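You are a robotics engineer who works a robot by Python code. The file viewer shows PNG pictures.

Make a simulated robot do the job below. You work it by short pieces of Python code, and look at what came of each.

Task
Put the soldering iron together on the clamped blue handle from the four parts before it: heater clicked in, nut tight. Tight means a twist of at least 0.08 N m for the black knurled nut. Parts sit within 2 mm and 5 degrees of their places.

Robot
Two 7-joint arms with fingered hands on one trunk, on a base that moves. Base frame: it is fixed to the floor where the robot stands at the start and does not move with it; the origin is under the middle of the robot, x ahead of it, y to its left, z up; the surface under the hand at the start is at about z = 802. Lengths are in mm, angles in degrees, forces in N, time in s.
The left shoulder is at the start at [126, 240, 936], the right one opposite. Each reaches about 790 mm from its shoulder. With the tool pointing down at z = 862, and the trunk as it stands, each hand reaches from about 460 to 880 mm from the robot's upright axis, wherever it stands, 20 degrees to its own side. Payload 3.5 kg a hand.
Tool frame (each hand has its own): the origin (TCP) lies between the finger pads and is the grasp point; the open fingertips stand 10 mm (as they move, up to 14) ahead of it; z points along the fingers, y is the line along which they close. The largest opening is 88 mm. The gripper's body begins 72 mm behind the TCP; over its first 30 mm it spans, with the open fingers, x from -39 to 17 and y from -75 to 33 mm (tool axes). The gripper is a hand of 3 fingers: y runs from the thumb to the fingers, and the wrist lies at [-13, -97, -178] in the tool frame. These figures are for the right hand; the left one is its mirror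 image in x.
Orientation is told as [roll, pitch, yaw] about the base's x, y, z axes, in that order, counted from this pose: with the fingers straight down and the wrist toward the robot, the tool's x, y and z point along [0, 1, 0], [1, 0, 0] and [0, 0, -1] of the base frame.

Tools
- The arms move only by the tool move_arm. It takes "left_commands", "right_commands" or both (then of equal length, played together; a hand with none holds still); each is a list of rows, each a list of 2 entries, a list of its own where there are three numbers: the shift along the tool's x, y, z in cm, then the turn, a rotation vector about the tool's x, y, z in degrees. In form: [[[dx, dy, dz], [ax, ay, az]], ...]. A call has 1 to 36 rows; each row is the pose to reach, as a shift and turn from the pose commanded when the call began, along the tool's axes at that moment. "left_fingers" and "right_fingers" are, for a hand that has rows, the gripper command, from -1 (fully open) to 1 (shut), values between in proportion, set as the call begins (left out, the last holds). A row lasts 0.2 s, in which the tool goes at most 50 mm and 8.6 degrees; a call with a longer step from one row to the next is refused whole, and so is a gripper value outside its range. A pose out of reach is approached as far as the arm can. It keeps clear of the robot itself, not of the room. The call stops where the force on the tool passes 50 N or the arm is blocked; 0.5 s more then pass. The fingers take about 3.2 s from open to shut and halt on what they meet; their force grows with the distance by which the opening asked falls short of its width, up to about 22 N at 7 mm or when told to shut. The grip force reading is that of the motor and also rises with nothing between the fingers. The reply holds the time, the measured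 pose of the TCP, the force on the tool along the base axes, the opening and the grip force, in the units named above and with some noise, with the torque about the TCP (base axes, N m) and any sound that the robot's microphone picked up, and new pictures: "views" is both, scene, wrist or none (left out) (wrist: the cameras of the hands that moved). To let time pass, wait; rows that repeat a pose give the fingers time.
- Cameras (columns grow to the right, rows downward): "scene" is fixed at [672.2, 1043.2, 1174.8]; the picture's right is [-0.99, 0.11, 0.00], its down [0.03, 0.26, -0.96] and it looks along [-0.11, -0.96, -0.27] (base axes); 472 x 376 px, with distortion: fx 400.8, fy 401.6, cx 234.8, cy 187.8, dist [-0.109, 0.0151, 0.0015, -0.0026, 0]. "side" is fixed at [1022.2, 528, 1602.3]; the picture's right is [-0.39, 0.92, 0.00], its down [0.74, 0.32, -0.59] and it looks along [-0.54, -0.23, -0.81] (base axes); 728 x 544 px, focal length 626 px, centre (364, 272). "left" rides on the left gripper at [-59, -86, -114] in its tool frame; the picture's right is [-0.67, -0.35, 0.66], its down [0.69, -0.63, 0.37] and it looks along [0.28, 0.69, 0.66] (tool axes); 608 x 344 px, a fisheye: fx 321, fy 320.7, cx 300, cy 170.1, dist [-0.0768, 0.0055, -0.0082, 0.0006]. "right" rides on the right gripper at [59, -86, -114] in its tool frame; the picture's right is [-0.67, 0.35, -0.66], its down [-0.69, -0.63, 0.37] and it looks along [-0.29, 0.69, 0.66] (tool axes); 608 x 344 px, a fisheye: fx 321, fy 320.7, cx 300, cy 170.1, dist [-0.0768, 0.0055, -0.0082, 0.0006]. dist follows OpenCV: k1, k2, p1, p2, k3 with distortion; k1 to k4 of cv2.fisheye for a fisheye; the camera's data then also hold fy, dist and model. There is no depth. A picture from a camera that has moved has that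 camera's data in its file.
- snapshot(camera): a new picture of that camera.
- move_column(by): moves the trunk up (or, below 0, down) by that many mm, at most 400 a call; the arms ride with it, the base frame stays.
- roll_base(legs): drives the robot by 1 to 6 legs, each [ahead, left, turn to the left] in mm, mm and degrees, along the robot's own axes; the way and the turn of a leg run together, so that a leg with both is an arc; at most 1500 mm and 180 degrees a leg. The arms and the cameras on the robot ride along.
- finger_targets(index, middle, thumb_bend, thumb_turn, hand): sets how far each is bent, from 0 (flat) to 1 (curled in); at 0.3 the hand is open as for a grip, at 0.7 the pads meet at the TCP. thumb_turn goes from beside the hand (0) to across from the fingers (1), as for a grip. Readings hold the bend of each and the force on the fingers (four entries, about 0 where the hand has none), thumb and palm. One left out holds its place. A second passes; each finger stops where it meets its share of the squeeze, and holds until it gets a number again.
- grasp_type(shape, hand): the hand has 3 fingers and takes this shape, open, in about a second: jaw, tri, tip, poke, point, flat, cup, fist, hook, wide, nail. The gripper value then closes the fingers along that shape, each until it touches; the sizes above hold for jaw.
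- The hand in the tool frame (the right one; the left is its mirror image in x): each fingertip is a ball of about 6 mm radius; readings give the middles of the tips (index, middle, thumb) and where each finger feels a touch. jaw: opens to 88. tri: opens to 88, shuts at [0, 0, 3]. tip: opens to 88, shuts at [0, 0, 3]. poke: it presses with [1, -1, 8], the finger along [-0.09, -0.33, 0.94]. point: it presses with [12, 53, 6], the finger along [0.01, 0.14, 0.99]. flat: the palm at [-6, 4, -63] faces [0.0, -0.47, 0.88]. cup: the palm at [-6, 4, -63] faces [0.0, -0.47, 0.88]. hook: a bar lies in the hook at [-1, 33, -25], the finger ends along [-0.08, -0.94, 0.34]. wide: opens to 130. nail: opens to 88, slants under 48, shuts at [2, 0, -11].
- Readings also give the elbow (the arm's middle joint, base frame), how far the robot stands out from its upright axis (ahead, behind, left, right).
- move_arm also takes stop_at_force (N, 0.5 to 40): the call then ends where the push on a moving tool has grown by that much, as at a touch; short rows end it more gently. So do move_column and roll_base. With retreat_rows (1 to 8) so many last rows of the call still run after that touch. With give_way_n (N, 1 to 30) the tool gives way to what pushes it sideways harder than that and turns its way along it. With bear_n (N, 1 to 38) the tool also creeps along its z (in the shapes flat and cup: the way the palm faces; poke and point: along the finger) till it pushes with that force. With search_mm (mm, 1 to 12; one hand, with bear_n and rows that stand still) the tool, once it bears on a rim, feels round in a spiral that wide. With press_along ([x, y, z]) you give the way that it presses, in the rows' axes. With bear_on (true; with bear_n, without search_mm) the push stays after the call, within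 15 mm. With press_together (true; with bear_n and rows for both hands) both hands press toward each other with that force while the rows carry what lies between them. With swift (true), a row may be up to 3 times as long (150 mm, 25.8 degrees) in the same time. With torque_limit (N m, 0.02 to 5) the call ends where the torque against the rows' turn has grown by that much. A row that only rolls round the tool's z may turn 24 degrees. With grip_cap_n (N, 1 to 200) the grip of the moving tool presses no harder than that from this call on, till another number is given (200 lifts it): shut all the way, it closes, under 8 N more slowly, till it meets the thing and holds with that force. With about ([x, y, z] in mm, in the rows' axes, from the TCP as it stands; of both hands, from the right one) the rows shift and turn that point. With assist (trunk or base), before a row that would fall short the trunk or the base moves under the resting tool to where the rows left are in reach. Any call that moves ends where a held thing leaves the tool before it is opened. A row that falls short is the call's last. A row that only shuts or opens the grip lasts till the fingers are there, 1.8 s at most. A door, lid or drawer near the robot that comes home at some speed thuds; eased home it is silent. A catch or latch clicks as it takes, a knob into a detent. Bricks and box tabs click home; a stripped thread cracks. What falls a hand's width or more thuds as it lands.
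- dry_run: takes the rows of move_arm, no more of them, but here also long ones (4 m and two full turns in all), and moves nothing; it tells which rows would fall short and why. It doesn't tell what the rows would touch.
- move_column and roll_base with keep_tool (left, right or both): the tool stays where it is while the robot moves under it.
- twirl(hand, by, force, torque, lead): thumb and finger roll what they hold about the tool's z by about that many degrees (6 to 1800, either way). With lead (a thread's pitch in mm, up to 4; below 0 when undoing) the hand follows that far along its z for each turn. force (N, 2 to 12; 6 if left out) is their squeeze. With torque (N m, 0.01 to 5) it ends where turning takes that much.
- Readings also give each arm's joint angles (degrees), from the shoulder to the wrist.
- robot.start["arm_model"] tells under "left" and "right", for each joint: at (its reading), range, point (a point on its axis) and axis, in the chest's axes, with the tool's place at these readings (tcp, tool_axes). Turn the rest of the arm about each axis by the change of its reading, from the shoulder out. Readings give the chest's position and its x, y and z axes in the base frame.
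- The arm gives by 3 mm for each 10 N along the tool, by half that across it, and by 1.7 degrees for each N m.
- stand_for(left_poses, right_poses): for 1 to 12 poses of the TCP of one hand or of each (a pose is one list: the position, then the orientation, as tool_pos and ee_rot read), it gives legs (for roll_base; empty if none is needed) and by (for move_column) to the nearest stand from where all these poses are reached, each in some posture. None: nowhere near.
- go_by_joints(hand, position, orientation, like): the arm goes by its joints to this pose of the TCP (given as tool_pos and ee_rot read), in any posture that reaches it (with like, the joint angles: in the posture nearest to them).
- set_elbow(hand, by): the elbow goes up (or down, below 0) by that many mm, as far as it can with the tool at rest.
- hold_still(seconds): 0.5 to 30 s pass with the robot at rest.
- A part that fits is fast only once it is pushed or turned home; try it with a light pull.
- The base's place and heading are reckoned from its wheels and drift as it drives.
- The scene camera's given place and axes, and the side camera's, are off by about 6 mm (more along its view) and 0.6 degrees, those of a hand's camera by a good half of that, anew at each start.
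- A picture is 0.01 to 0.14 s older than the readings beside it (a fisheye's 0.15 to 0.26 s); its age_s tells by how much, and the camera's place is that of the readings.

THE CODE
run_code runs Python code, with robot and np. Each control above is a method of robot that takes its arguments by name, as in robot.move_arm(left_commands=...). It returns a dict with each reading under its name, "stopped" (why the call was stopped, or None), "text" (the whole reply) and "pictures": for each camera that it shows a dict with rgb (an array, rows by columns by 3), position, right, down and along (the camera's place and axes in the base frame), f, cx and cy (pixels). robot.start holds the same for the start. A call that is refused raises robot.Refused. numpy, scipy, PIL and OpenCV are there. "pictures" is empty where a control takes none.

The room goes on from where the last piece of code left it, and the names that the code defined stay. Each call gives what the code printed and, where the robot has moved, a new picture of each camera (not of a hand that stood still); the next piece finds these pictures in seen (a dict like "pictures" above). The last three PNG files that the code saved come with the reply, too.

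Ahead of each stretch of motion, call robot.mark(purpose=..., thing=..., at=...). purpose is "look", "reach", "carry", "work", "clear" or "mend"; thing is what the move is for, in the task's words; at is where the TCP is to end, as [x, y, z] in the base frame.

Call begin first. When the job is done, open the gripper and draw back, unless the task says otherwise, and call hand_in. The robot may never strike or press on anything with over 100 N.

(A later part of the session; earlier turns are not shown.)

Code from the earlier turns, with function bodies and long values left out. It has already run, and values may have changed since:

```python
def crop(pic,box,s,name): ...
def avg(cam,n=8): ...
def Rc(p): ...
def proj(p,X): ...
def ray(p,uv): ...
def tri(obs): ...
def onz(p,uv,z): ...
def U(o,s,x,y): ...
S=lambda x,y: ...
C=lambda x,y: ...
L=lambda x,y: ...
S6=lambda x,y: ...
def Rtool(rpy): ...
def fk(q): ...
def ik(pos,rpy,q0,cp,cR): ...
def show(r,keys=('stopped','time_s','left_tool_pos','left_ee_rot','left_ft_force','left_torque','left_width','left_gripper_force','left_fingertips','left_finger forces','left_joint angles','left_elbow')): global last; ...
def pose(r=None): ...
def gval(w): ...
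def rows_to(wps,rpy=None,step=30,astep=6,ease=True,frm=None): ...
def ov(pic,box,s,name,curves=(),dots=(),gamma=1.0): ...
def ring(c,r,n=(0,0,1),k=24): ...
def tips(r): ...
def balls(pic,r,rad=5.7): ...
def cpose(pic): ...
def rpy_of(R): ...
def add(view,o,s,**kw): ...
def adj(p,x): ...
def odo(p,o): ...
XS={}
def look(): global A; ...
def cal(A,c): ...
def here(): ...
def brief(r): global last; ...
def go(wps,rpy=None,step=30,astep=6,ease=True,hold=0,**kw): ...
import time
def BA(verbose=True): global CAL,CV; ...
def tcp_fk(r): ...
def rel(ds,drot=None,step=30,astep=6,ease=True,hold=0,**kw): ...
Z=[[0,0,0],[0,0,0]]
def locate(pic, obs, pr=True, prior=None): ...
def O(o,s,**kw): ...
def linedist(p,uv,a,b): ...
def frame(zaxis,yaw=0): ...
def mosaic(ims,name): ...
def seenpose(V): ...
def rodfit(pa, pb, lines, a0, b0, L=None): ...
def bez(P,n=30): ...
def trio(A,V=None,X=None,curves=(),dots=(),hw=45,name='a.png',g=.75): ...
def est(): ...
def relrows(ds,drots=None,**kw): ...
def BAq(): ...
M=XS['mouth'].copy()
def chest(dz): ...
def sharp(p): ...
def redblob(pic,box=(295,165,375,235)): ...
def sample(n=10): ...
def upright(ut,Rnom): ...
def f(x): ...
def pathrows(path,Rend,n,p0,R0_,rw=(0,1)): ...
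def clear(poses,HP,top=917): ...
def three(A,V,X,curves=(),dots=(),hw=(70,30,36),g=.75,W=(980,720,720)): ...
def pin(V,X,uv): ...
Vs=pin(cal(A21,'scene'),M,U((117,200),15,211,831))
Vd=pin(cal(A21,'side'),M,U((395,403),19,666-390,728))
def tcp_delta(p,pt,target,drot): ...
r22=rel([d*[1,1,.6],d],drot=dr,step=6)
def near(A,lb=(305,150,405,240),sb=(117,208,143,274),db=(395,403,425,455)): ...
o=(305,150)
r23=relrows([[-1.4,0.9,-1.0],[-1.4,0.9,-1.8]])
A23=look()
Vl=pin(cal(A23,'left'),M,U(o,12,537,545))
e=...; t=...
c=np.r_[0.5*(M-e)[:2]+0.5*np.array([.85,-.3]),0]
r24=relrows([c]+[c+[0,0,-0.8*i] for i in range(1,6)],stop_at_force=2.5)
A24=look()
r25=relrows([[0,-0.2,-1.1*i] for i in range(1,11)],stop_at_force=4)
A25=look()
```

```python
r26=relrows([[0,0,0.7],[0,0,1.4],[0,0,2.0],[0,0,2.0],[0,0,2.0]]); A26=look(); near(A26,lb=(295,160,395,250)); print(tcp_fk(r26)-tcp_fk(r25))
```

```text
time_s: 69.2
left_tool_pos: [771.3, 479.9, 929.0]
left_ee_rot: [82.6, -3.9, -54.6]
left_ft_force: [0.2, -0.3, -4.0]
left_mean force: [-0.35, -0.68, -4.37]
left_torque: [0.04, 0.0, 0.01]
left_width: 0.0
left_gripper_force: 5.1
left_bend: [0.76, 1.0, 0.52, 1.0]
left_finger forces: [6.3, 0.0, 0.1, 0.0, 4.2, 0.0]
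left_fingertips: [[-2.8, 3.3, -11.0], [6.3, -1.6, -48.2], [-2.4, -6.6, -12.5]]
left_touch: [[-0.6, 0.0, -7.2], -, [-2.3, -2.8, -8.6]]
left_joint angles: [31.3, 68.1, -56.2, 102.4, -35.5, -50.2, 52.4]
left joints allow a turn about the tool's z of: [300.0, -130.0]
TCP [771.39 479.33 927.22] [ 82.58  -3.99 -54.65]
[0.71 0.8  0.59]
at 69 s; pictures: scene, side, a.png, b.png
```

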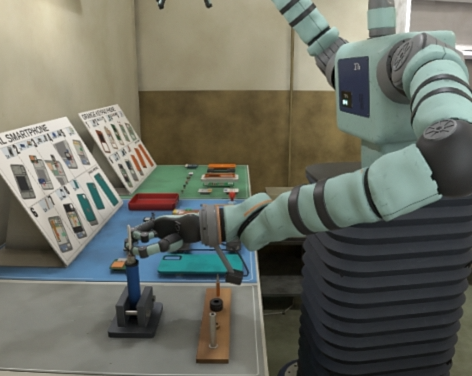

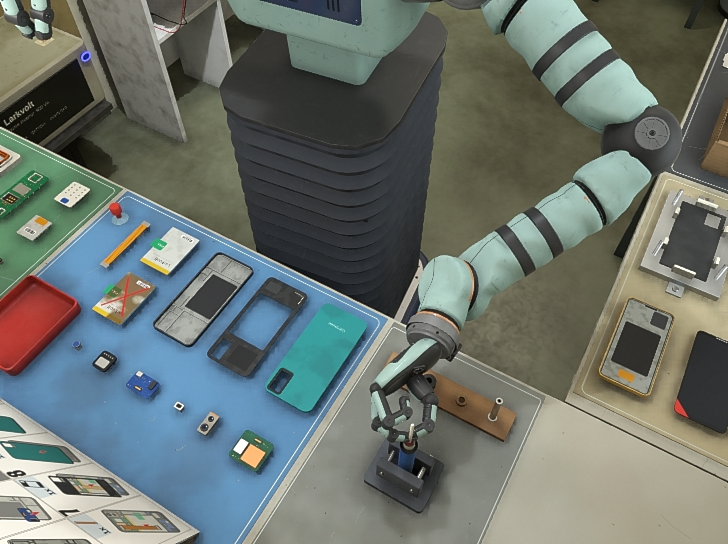

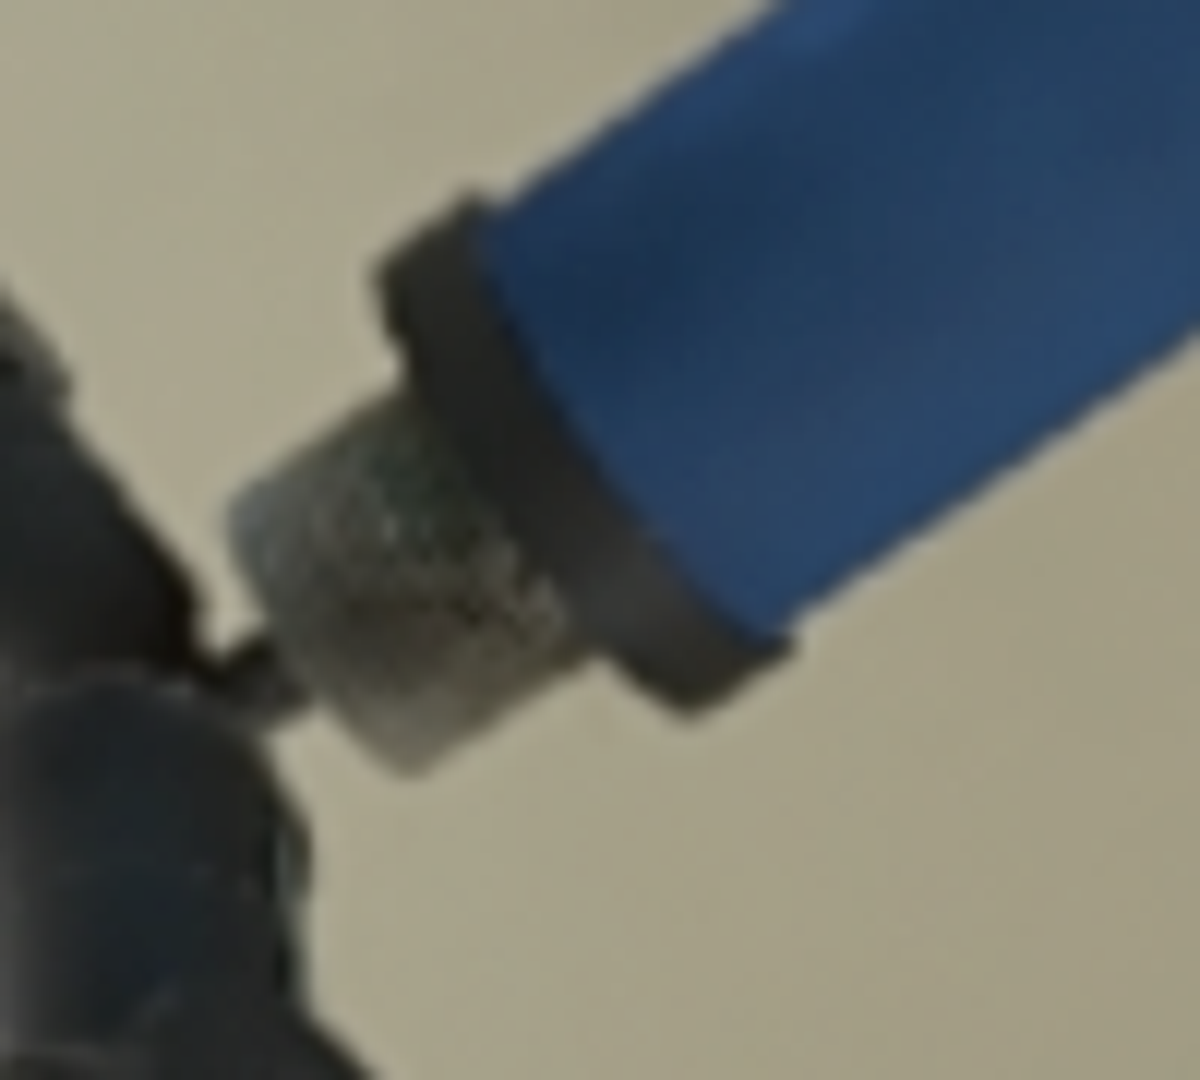

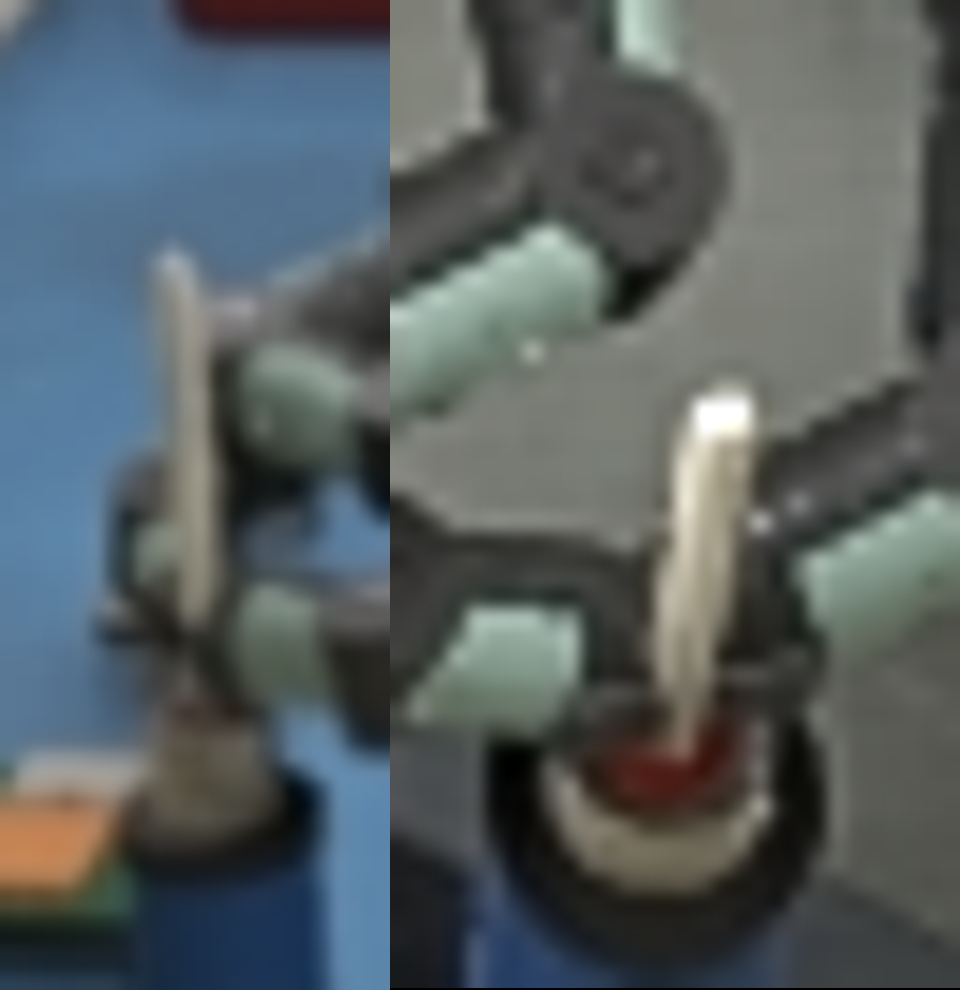

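```python
p,R=est()
robot.mark(purpose='clear',thing='heater',at=(p-R[:,2]*35).round().tolist())
r=relrows([[0,0,-1]]*3,left_fingers=gval(26))
p,R=est()
T=XS['tip_top'].copy(); print(T,XS['tip_sh'],XS['tip_bot'])
tg=np.array([T[0]-1,T[1]-2,885])
rows,poses=pathrows(bez([p,p-R[:,2]*70+[0,0,5],tg+[10,0,60],tg]),Rtool([0,0,0]),21,p,R,(0.08,1))
HP0=np.array([[13,-97,-178,55],[-59,-86,-114,28],[13,-52,-115,46],[5,-15,-85,28],[0,25,-55,22],[0,32,-15,14],[0,-32,-12,10],[0,19,-10,7],[0,-19,-10,7]],float)
print(clear(poses,HP0,967)); dr=robot.dry_run(left_commands=rows)['text']; print(dr)
if r['left_width']>15 and dr.startswith('every'):
    robot.mark(purpose='reach',thing='copper tip',at=[630,420,832])
    r=robot.move_arm(left_commands=rows); brief(r)
    r27=robot.grasp_type(shape='jaw',hand='left'); brief(r27); A27=look()
    ov(cal(A27,'left'),(170,20,450,344),3.6,'a.png',dots=[XS[k] for k in XS],gamma=.8)
    mosaic([ov(cal(A27,'scene'),(117,215,143,274),15,None),ov(cal(A27,'side'),(395,415,425,455),22,None)],'b.png')
```

```text
time_s: 70.3
left_tool_pos: [771.4, 480.1, 929.1]
left_ee_rot: [82.8, -4.1, -54.8]
left_ft_force: [-0.2, -0.4, -0.8]
left_mean force: [-0.3, -0.53, -0.48]
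left_torque: [0.0, 0.01, 0.01]
left_width: 20.6
left_gripper_force: 0.1
left_bend: [0.71, 0.97, 0.5, 1.0]
left_finger forces: [0.0, 0.0, 0.1, 0.0, 0.1, 0.1]
left_fingertips: [[-2.4, 16.2, -9.3], [7.1, -2.5, -45.2], [-1.3, -17.4, -10.9]]
left_joint angles: [31.4, 68.0, -56.2, 102.2, -35.6, -50.1, 52.5]
left joints allow a turn about the tool's z of: [300.0, -130.0]
[629.99 422.09 851.75] [630.01 422.12 835.07] [629.99 422.1  809.12]
[0, 0, 2, 7, 13, 20, 28, 36, 43, 50, 58, 66, 71, 67, 63, 58, 52, 47, 43, 40, 38]
every row is in reach
left fingertips at the last pose, as now bent (base frame): [[644.0, 418.0, 894.0], [625.0, 427.0, 929.0], [611.0, 418.0, 895.0]]
time_s: 74.8
left_tool_pos: [626.9, 420.8, 884.8]
left_ee_rot: [0.3, 0.3, 0.4]
left_ft_force: [-0.2, 0.5, -0.5]
left_torque: [-0.02, 0.04, -0.01]
left_width: 24.9
left_gripper_force: 0.0
left_bend: [0.7, 0.93, 0.5, 1.0]
left_finger forces: [0.0, 0.0, 0.0, 0.0, 0.0, 0.0]
left_fingertips: [[-1.2, 19.6, -9.9], [7.4, -3.5, -39.8], [-0.7, -19.2, -11.1]]
left_joint angles: [20.7, 72.0, -32.6, 124.6, 56.6, -75.0, 78.4]
left joints allow a turn about the tool's z of: [290.0, -60.0]
time_s: 75.7
left_tool_pos: [627.0, 420.7, 885.0]
left_ee_rot: [0.3, 0.3, 0.3]
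left_ft_force: [0.3, 0.5, -0.6]
left_torque: [0.0, 0.01, 0.02]
left_width: 81.4
left_gripper_force: 0.0
left_bend: [0.33, 0.33, 0.3, 0.98]
left_finger forces: [0.0, 0.0, 0.0, 0.0, 0.0, 0.1]
left_fingertips: [[-4.0, 44.4, 4.2], [8.9, 46.7, 3.9], [0.0, -49.6, 0.4]]
left_joint angles: [20.7, 72.0, -32.6, 124.7, 56.5, -75.1, 78.4]
TCP [627.6  420.04 884.41] [0.29 0.19 0.31]
at 76 s; pictures: scene, left, side, a.png, b.png
```

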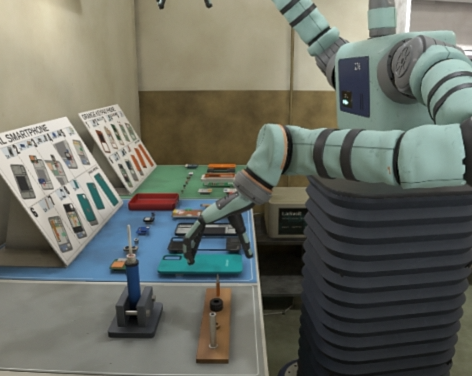

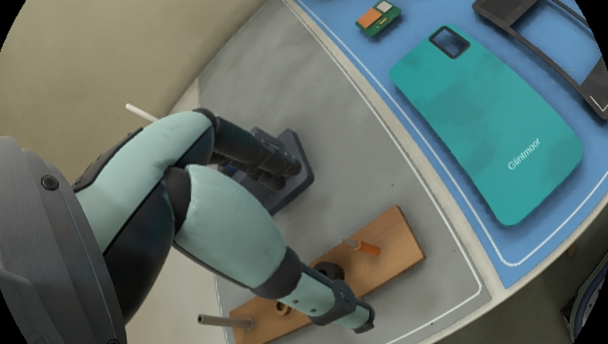

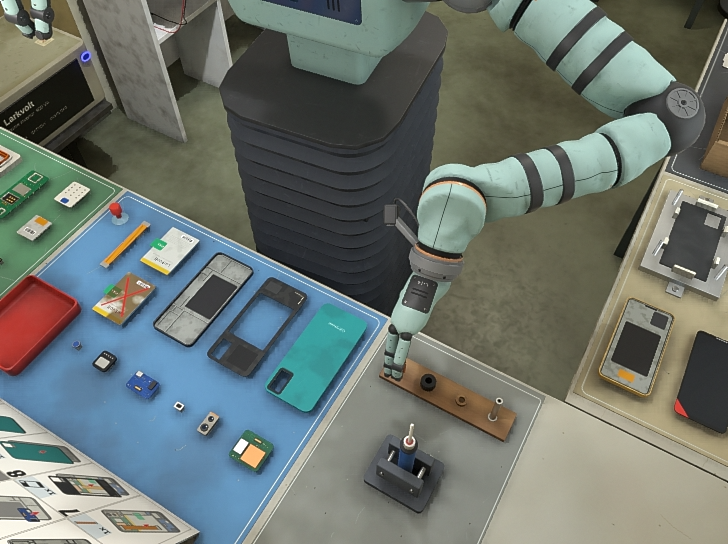

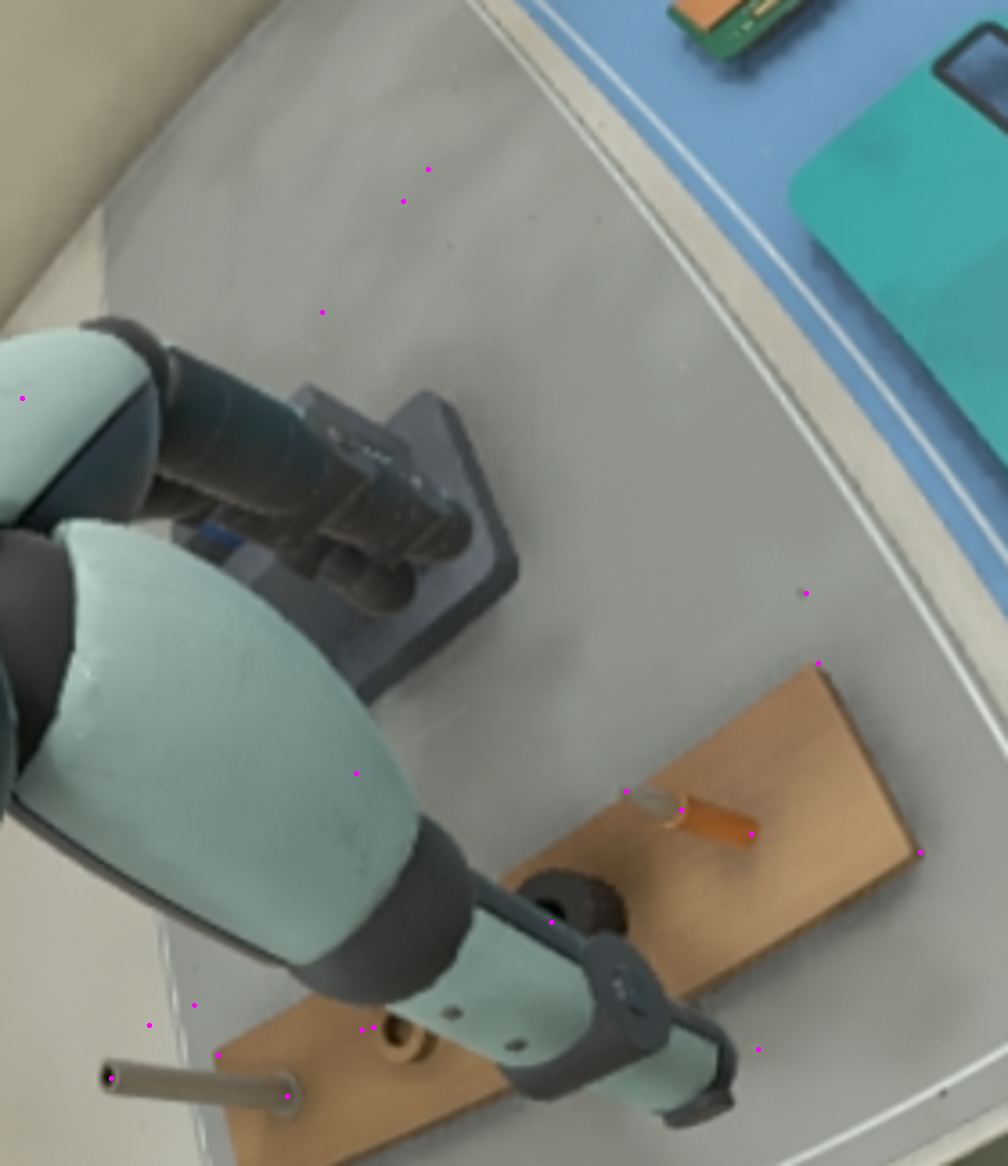

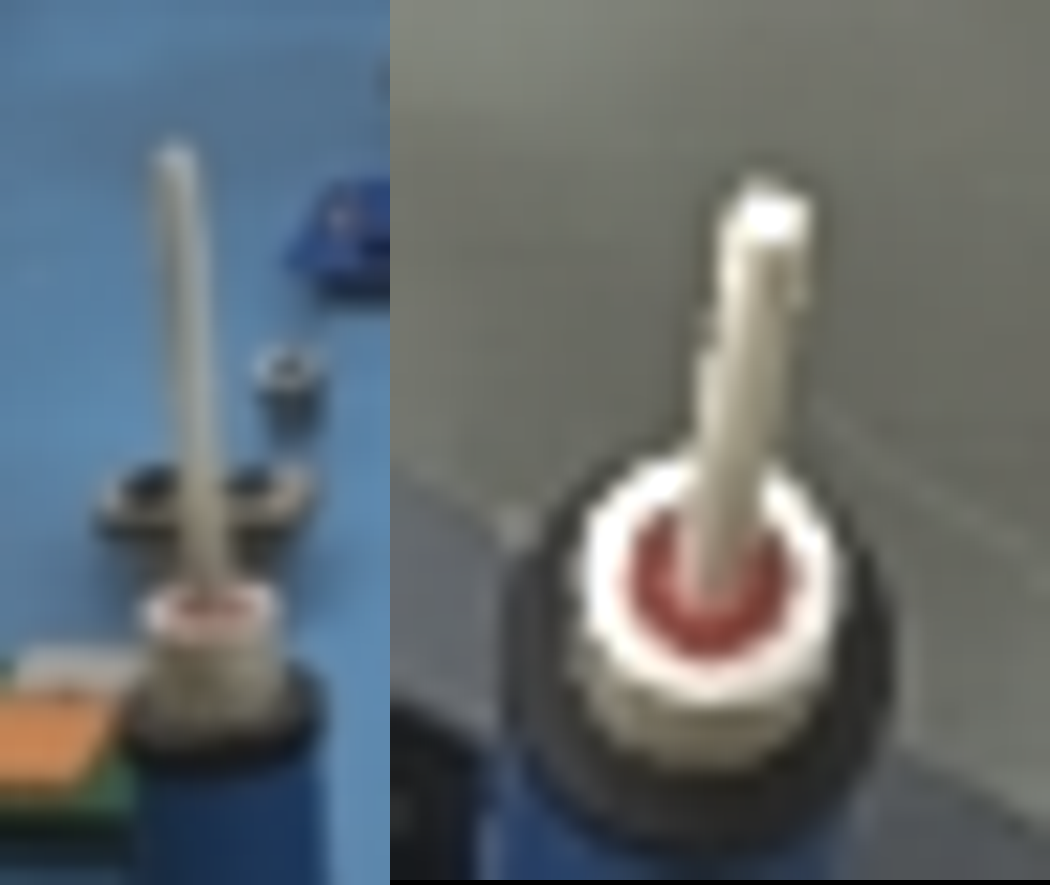

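```python
HT,e=tri([(Vs,U((117,215),15,176,160)),(Vd,U((395,415),22,768-390,216))]); print('heater top',HT-M,e)
V27,p27,R27=locate(A27['left'],O((170,20),3.6,d1=(802,593),b2=(817,661),b1=(919,851),sl_top=(107,1077),b3=(214,1054),tip_bot=(745,831)),prior=(np.array(r27['left_tool_pos']),.9))
tg=np.array([T[0]-0.8,T[1]-2,831.8])
d=tg-p27; print(d)
r28=rel([d*[1,1,.5],d],drot=[-.25,-.2,-.3],step=7,hold=1,left_fingers=gval(16)); time.sleep(.4); A28=look()
ov(cal(A28,'left'),(170,140,450,344),4.6,'a.png',dots=[XS[k] for k in XS],gamma=.8)
mosaic([ov(cal(A28,'left'),(270,185,360,275),9,None,gamma=.7),ov(cal(A28,'scene'),(195,260,240,310),15,None,gamma=.7)],'b.png')
```

```text
heater top [-0.27 -0.26 47.3 ] [array([ 0.1, -0. ]), array([-0. ,  0.1])]
seen TCP [627.16 419.98 883.67] [0.2  0.22 0.32] res [ 0.2 -0.3 -0.7  0.1 -0.4  0.   0.1 -0.   0.1 -0.   0.8  0.3  0.1 -0.3 -0.5]
[  2.02   0.1  -51.87]
time_s: 78.5
left_tool_pos: [629.8, 420.2, 832.7]
left_ee_rot: [-0.3, 0.1, -0.2]
left_ft_force: [0.0, -0.6, 0.5]
left_torque: [-0.03, 0.02, -0.02]
left_width: 18.4
left_gripper_force: 0.1
left_bend: [0.63, 0.63, 0.62, 1.0]
left_finger forces: [0.0, 0.1, 0.0, 0.0, 0.1, 0.0]
left_fingertips: [[-4.5, 14.6, 2.9], [7.9, 14.2, 3.0], [0.1, -15.0, 1.6]]
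left_joint angles: [17.4, 66.5, -35.3, 118.4, 47.6, -68.0, 74.4]
left joints allow a turn about the tool's z of: [280.0, -120.0]
TCP [628.93 419.14 832.36] [-0.44  0.07 -0.26]
at 79 s; pictures: scene, left, side, a.png, b.png
```

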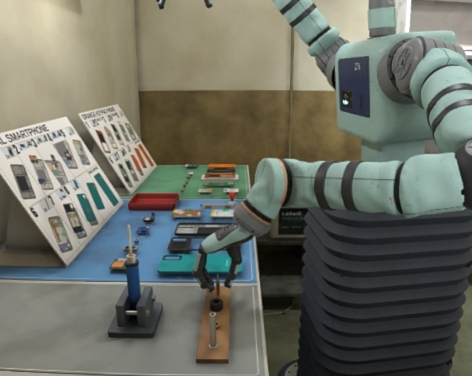

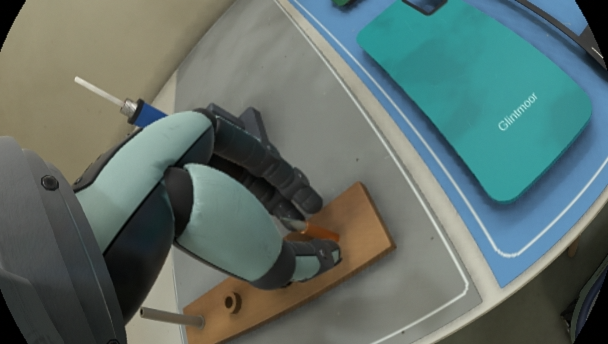

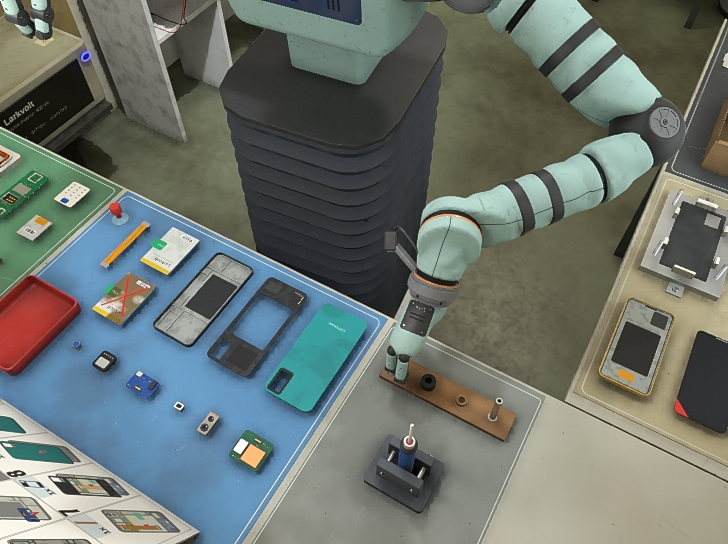

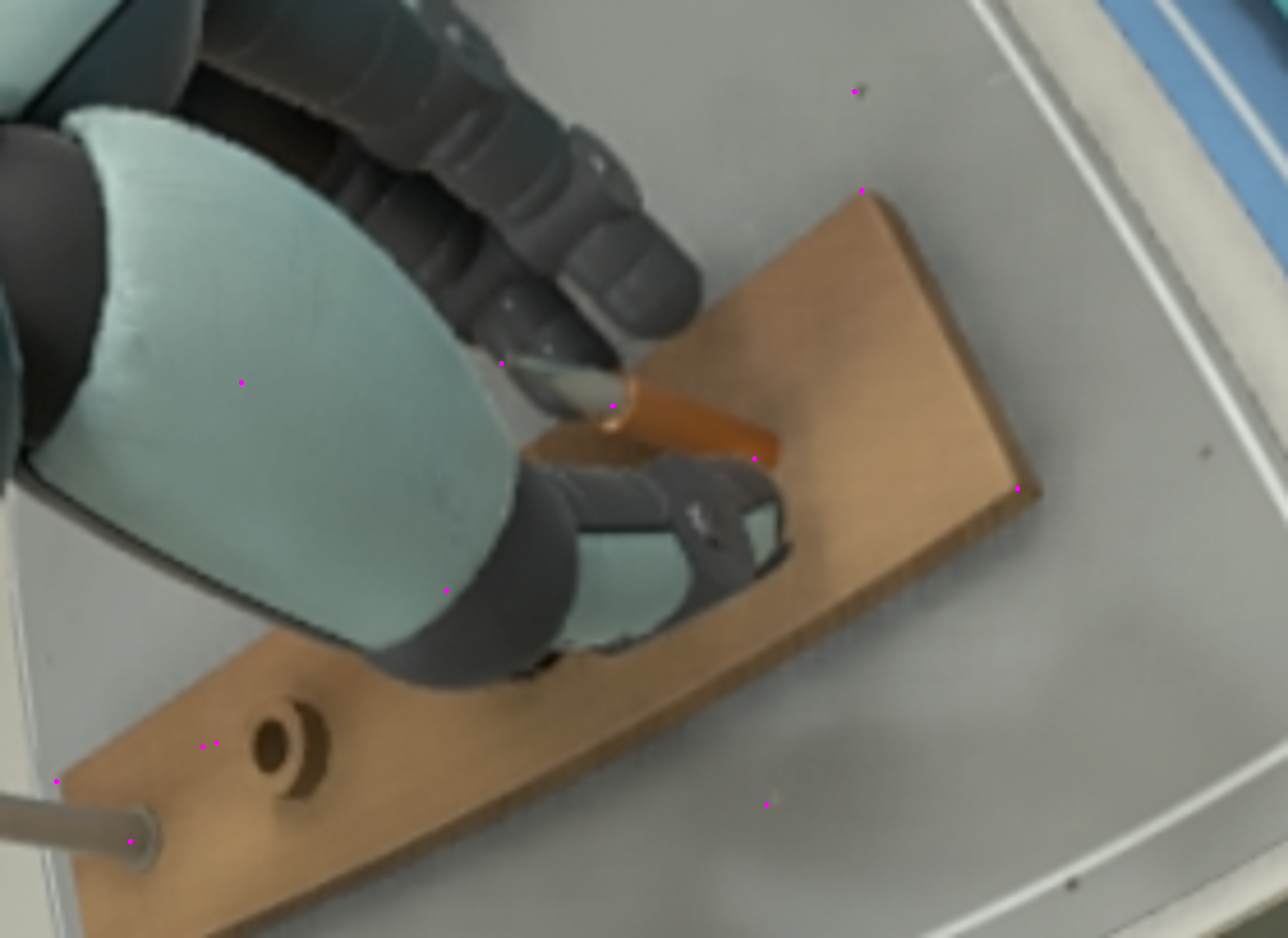

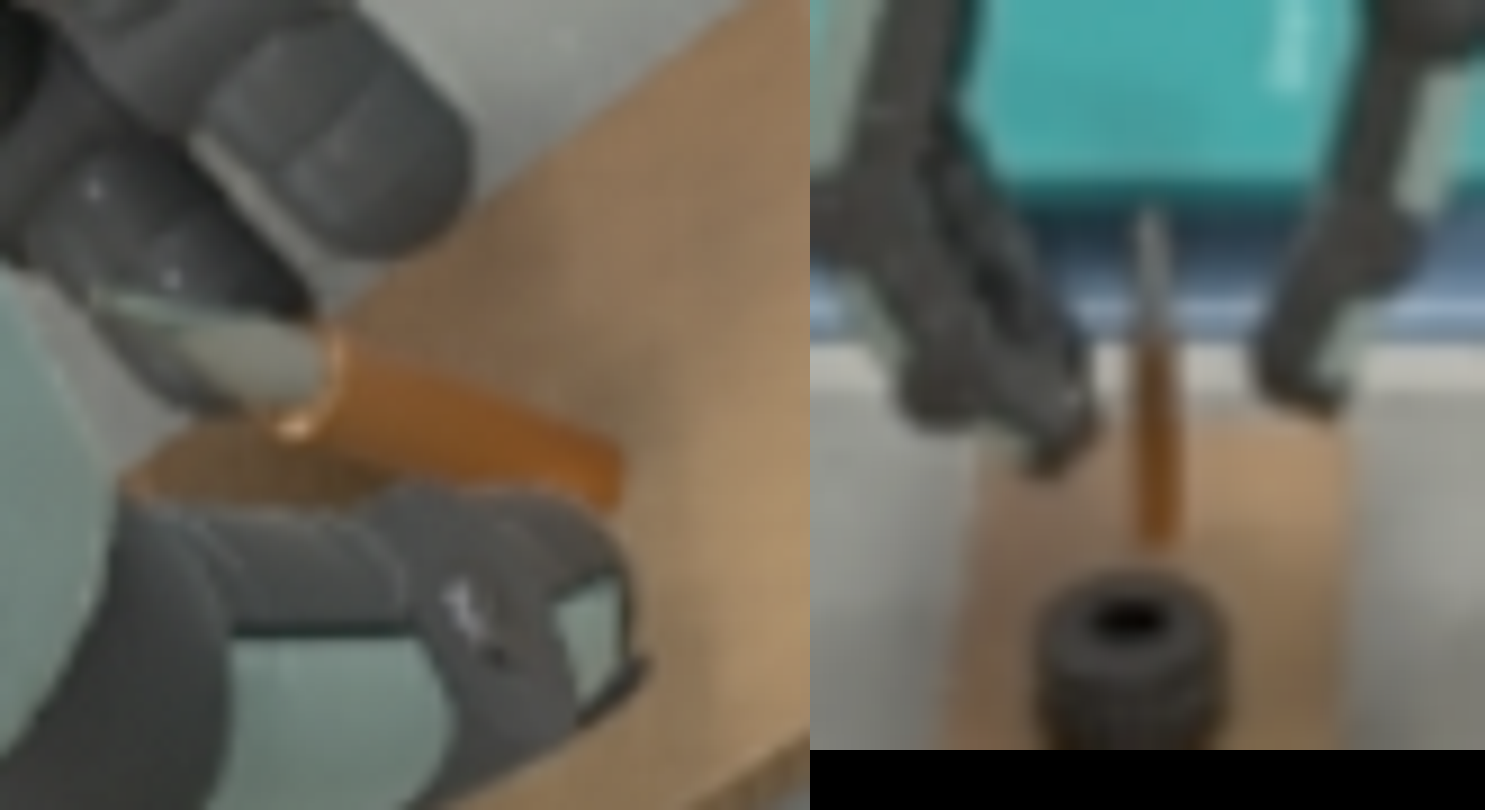

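```python
V28,p28,R28=locate(A28['left'],O((170,140),4.6,d1=(860,90),b2=(868,189),b1=(1025,485),d3=(773,798),b3=(60,780))+O((270,185),9,tip_top=(100,298),tip_sh=(299,378)),prior=(np.array(r28['left_tool_pos']),.9))
q=R28.T@(XS['tip_sh']-p28); print(q)
if abs(q[0]-2)<1 and abs(q[1]-1.2)<1.2:
    r29=robot.move_arm(left_commands=[Z]*2,left_fingers=1,grip_cap_n=5); brief(r29); time.sleep(.5); A29=look()
    mosaic([ov(cal(A29,'left'),(270,185,360,275),9,None,gamma=.7),ov(cal(A29,'scene'),(195,260,240,310),15,None,gamma=.7)],'b.png')
```

```text
seen TCP [628.79 419.81 832.81] [-0.44  0.05 -0.25] res [-0.1 -0.2 -0.1 -0.4 -0.4 -0.2 -0.2  0.6  0.  -0.1 -0.5 -0.   1.3  0.4 -0.4 -0.2  0. ]
[ 2.3   1.2  -2.28]
time_s: 80.1
left_tool_pos: [629.8, 420.3, 832.9]
left_ee_rot: [-0.3, 0.1, -0.2]
left_ft_force: [1.4, 1.2, -0.5]
left_mean force: [-0.06, 0.11, 0.36]
left_torque: [0.01, 0.02, -0.02]
left_width: 0.5
left_gripper_force: 3.7
left_bend: [0.71, 0.71, 0.68, 1.0]
left_finger forces: [1.8, 2.0, 0.0, 0.0, 2.3, 0.0]
left_fingertips: [[-5.3, 3.1, 2.6], [8.6, 3.3, 3.8], [-1.1, -5.7, 1.9]]
left_touch: [[-1.0, 1.8, 3.7], [5.2, 1.8, 2.8], [1.0, -1.0, 2.1]]
left_joint angles: [17.4, 66.5, -35.3, 118.4, 47.6, -68.0, 74.4]
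left joints allow a turn about the tool's z of: [280.0, -120.0]
TCP [628.94 419.29 832.39] [-0.42  0.06 -0.25]
at 80 s; pictures: scene, left, side, b.png
```

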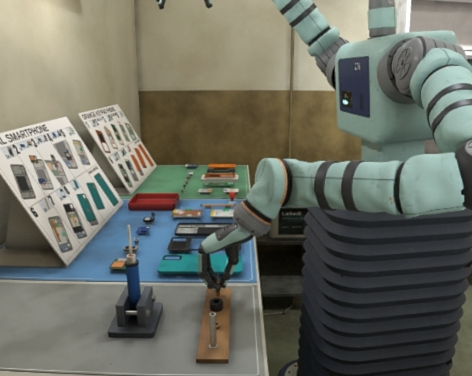

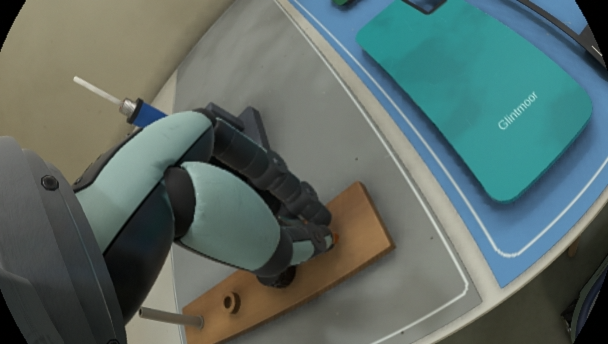

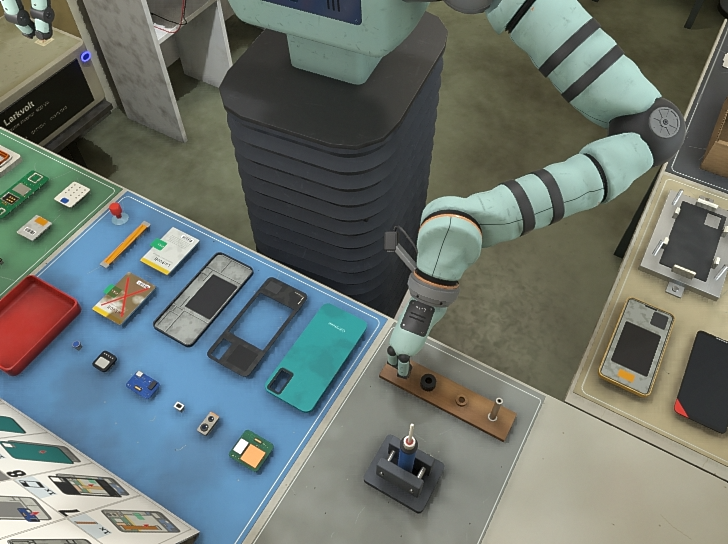

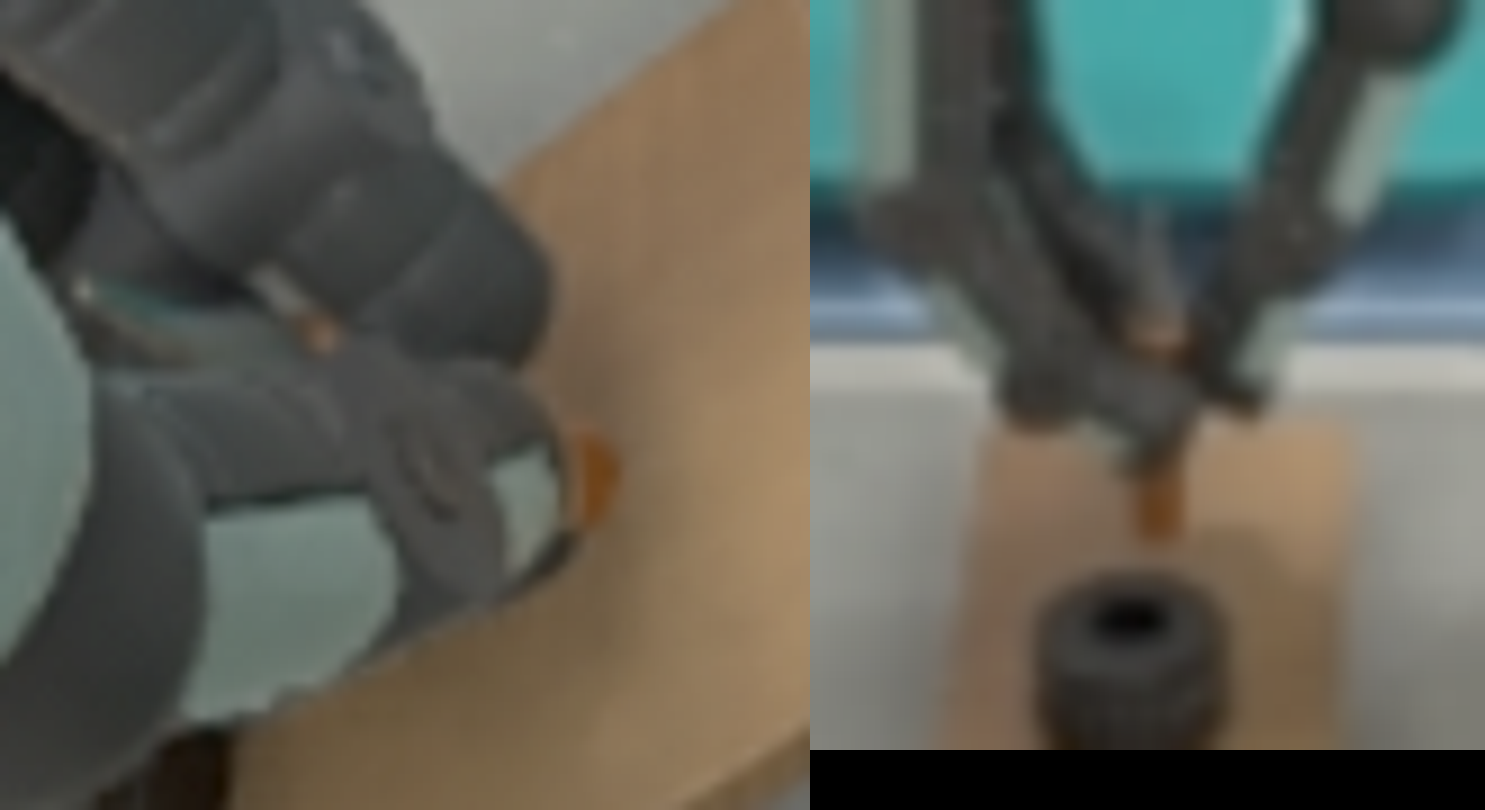

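```python
robot.mark(purpose='carry',thing='copper tip',at=[761,473,968])
r30=rel([[0,0,22]],step=7)
SS=[robot.snapshot(camera='left')['pictures']['left'] for i in range(8)]
time.sleep(.3); A30=look()
mosaic([ov(s,(270,195,355,265),4,None,gamma=.6) for s in SS[::2]],'a.png')
mosaic([ov(cal(A30,'left'),(270,185,375,275),8,None,gamma=.7),ov(cal(A30,'scene'),(195,250,240,305),14,None,gamma=.7)],'b.png')
```

```text
time_s: 81.4
left_tool_pos: [629.3, 419.6, 854.3]
left_ee_rot: [-0.3, 0.1, -0.2]
left_ft_force: [-0.8, 0.6, 0.9]
left_torque: [-0.02, 0.01, -0.01]
left_width: 0.9
left_gripper_force: 3.5
left_bend: [0.71, 0.71, 0.68, 1.0]
left_finger forces: [1.7, 2.0, 0.0, 0.0, 2.1, 0.0]
left_fingertips: [[-5.3, 3.1, 2.6], [8.6, 3.3, 3.8], [-1.1, -5.7, 1.9]]
left_touch: [[-1.3, 1.6, 3.2], [5.4, 1.9, 3.1], [0.7, -0.3, 2.5]]
left_joint angles: [18.6, 68.9, -33.9, 121.0, 51.4, -70.5, 75.5]
left joints allow a turn about the tool's z of: [280.0, -70.0]
TCP [630.01 420.06 853.88] [-0.37  0.03 -0.27]
at 81 s; pictures: scene, left, side, a.png, b.png
```

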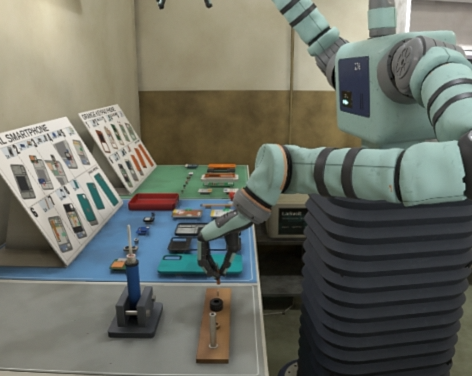

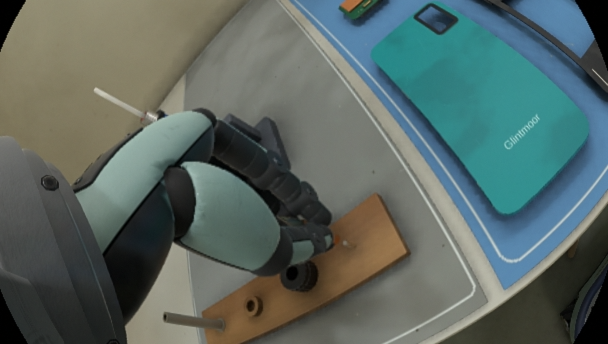

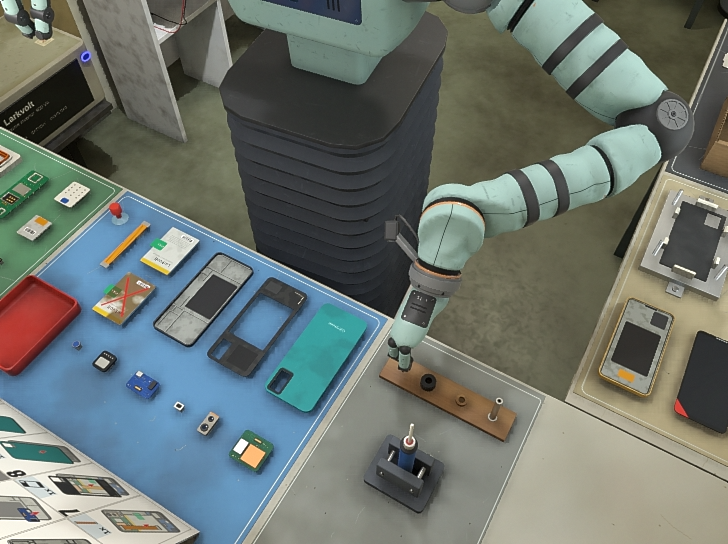

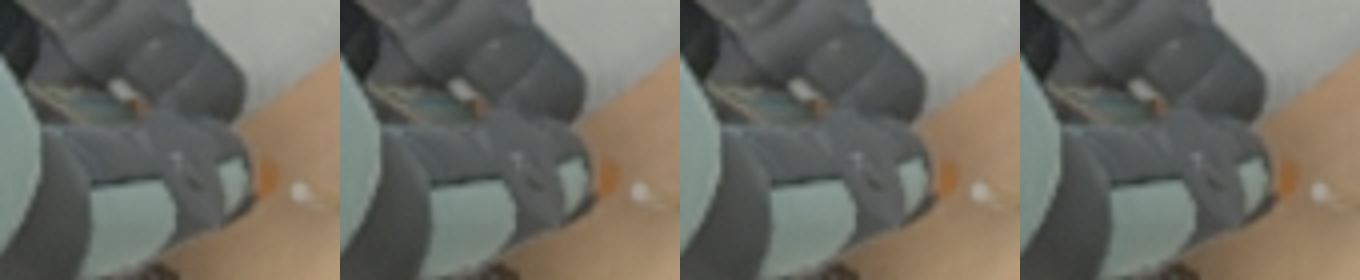

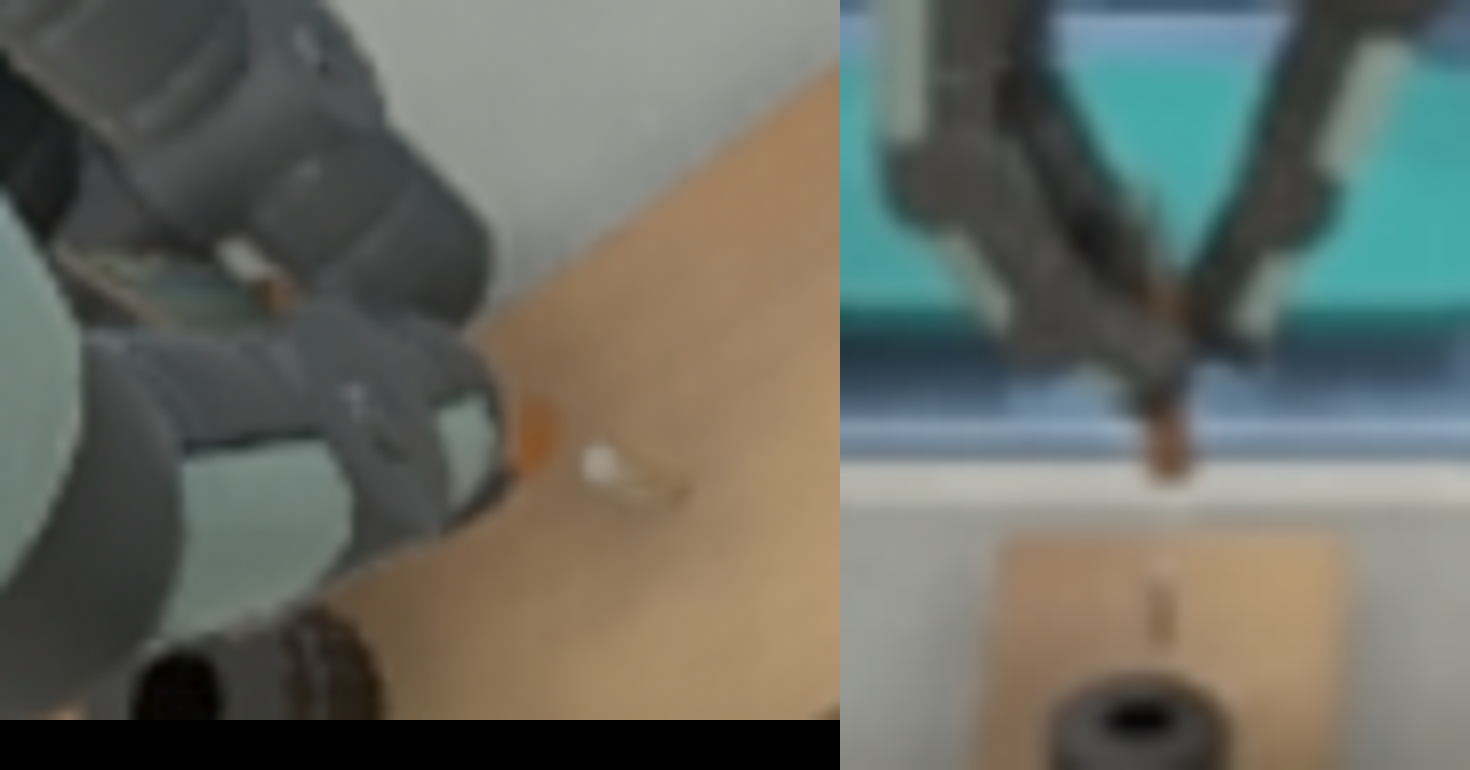

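```python
H=HT+[0,0,1.95]
p,R=est(); Rn=Rtool([0.3,-2.2,0]); bt=np.array([2.3,0.4,23.5])
tg=H+[0,0,9]-Rn@bt
rows,poses=pathrows(bez([p,p+[5,2,80],tg+[-80,-32,18],tg]),Rn,15,p,R)
print(clear(poses,np.array([[*bt,4],[0,0,3,16],[0,25,-15,14]]),967))
r31=robot.move_arm(left_commands=rows); brief(r31); time.sleep(.5); A31=look()
def near2(A,lb=(270,190,410,285),sb=(108,185,152,265),db=(385,395,435,460),dots=(),curves=()):
    ov(cal(A,'left'),lb,1330/(lb[2]-lb[0]),'a.png',gamma=.7,dots=dots,curves=curves)
    mosaic([ov(cal(A,'scene'),sb,13,None,gamma=.8),ov(cal(A,'side'),db,13,None,gamma=.8)],'b.png')
near2(A31,dots=[M,HT])
```

```text
[-14, -6, -2, 15, 34, 55, 65, 53, 44, 38, 27, 13, 6, 5, 4]
time_s: 84.7
left_tool_pos: [761.2, 472.6, 1000.3]
left_ee_rot: [0.3, -2.4, 0.1]
left_ft_force: [0.7, 0.6, -0.2]
left_torque: [0.01, 0.0, -0.01]
left_width: 0.9
left_gripper_force: 3.5
left_bend: [0.71, 0.71, 0.68, 1.0]
left_finger forces: [1.7, 1.9, 0.1, 0.0, 2.1, 0.0]
left_fingertips: [[-5.3, 3.1, 2.6], [8.6, 3.3, 3.8], [-1.1, -5.7, 1.9]]
left_touch: [[-0.6, 1.6, 2.9], [4.8, 1.8, 3.4], [1.4, -0.5, 1.9]]
left_joint angles: [44.5, 70.1, -30.4, 98.8, 78.9, -77.8, 56.6]
left joints allow a turn about the tool's z of: [110.0, -80.0]
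TCP [761.71 471.7  997.99] [ 0.18 -2.47  0.09]
at 85 s; pictures: scene, left, side, a.png, b.png
```

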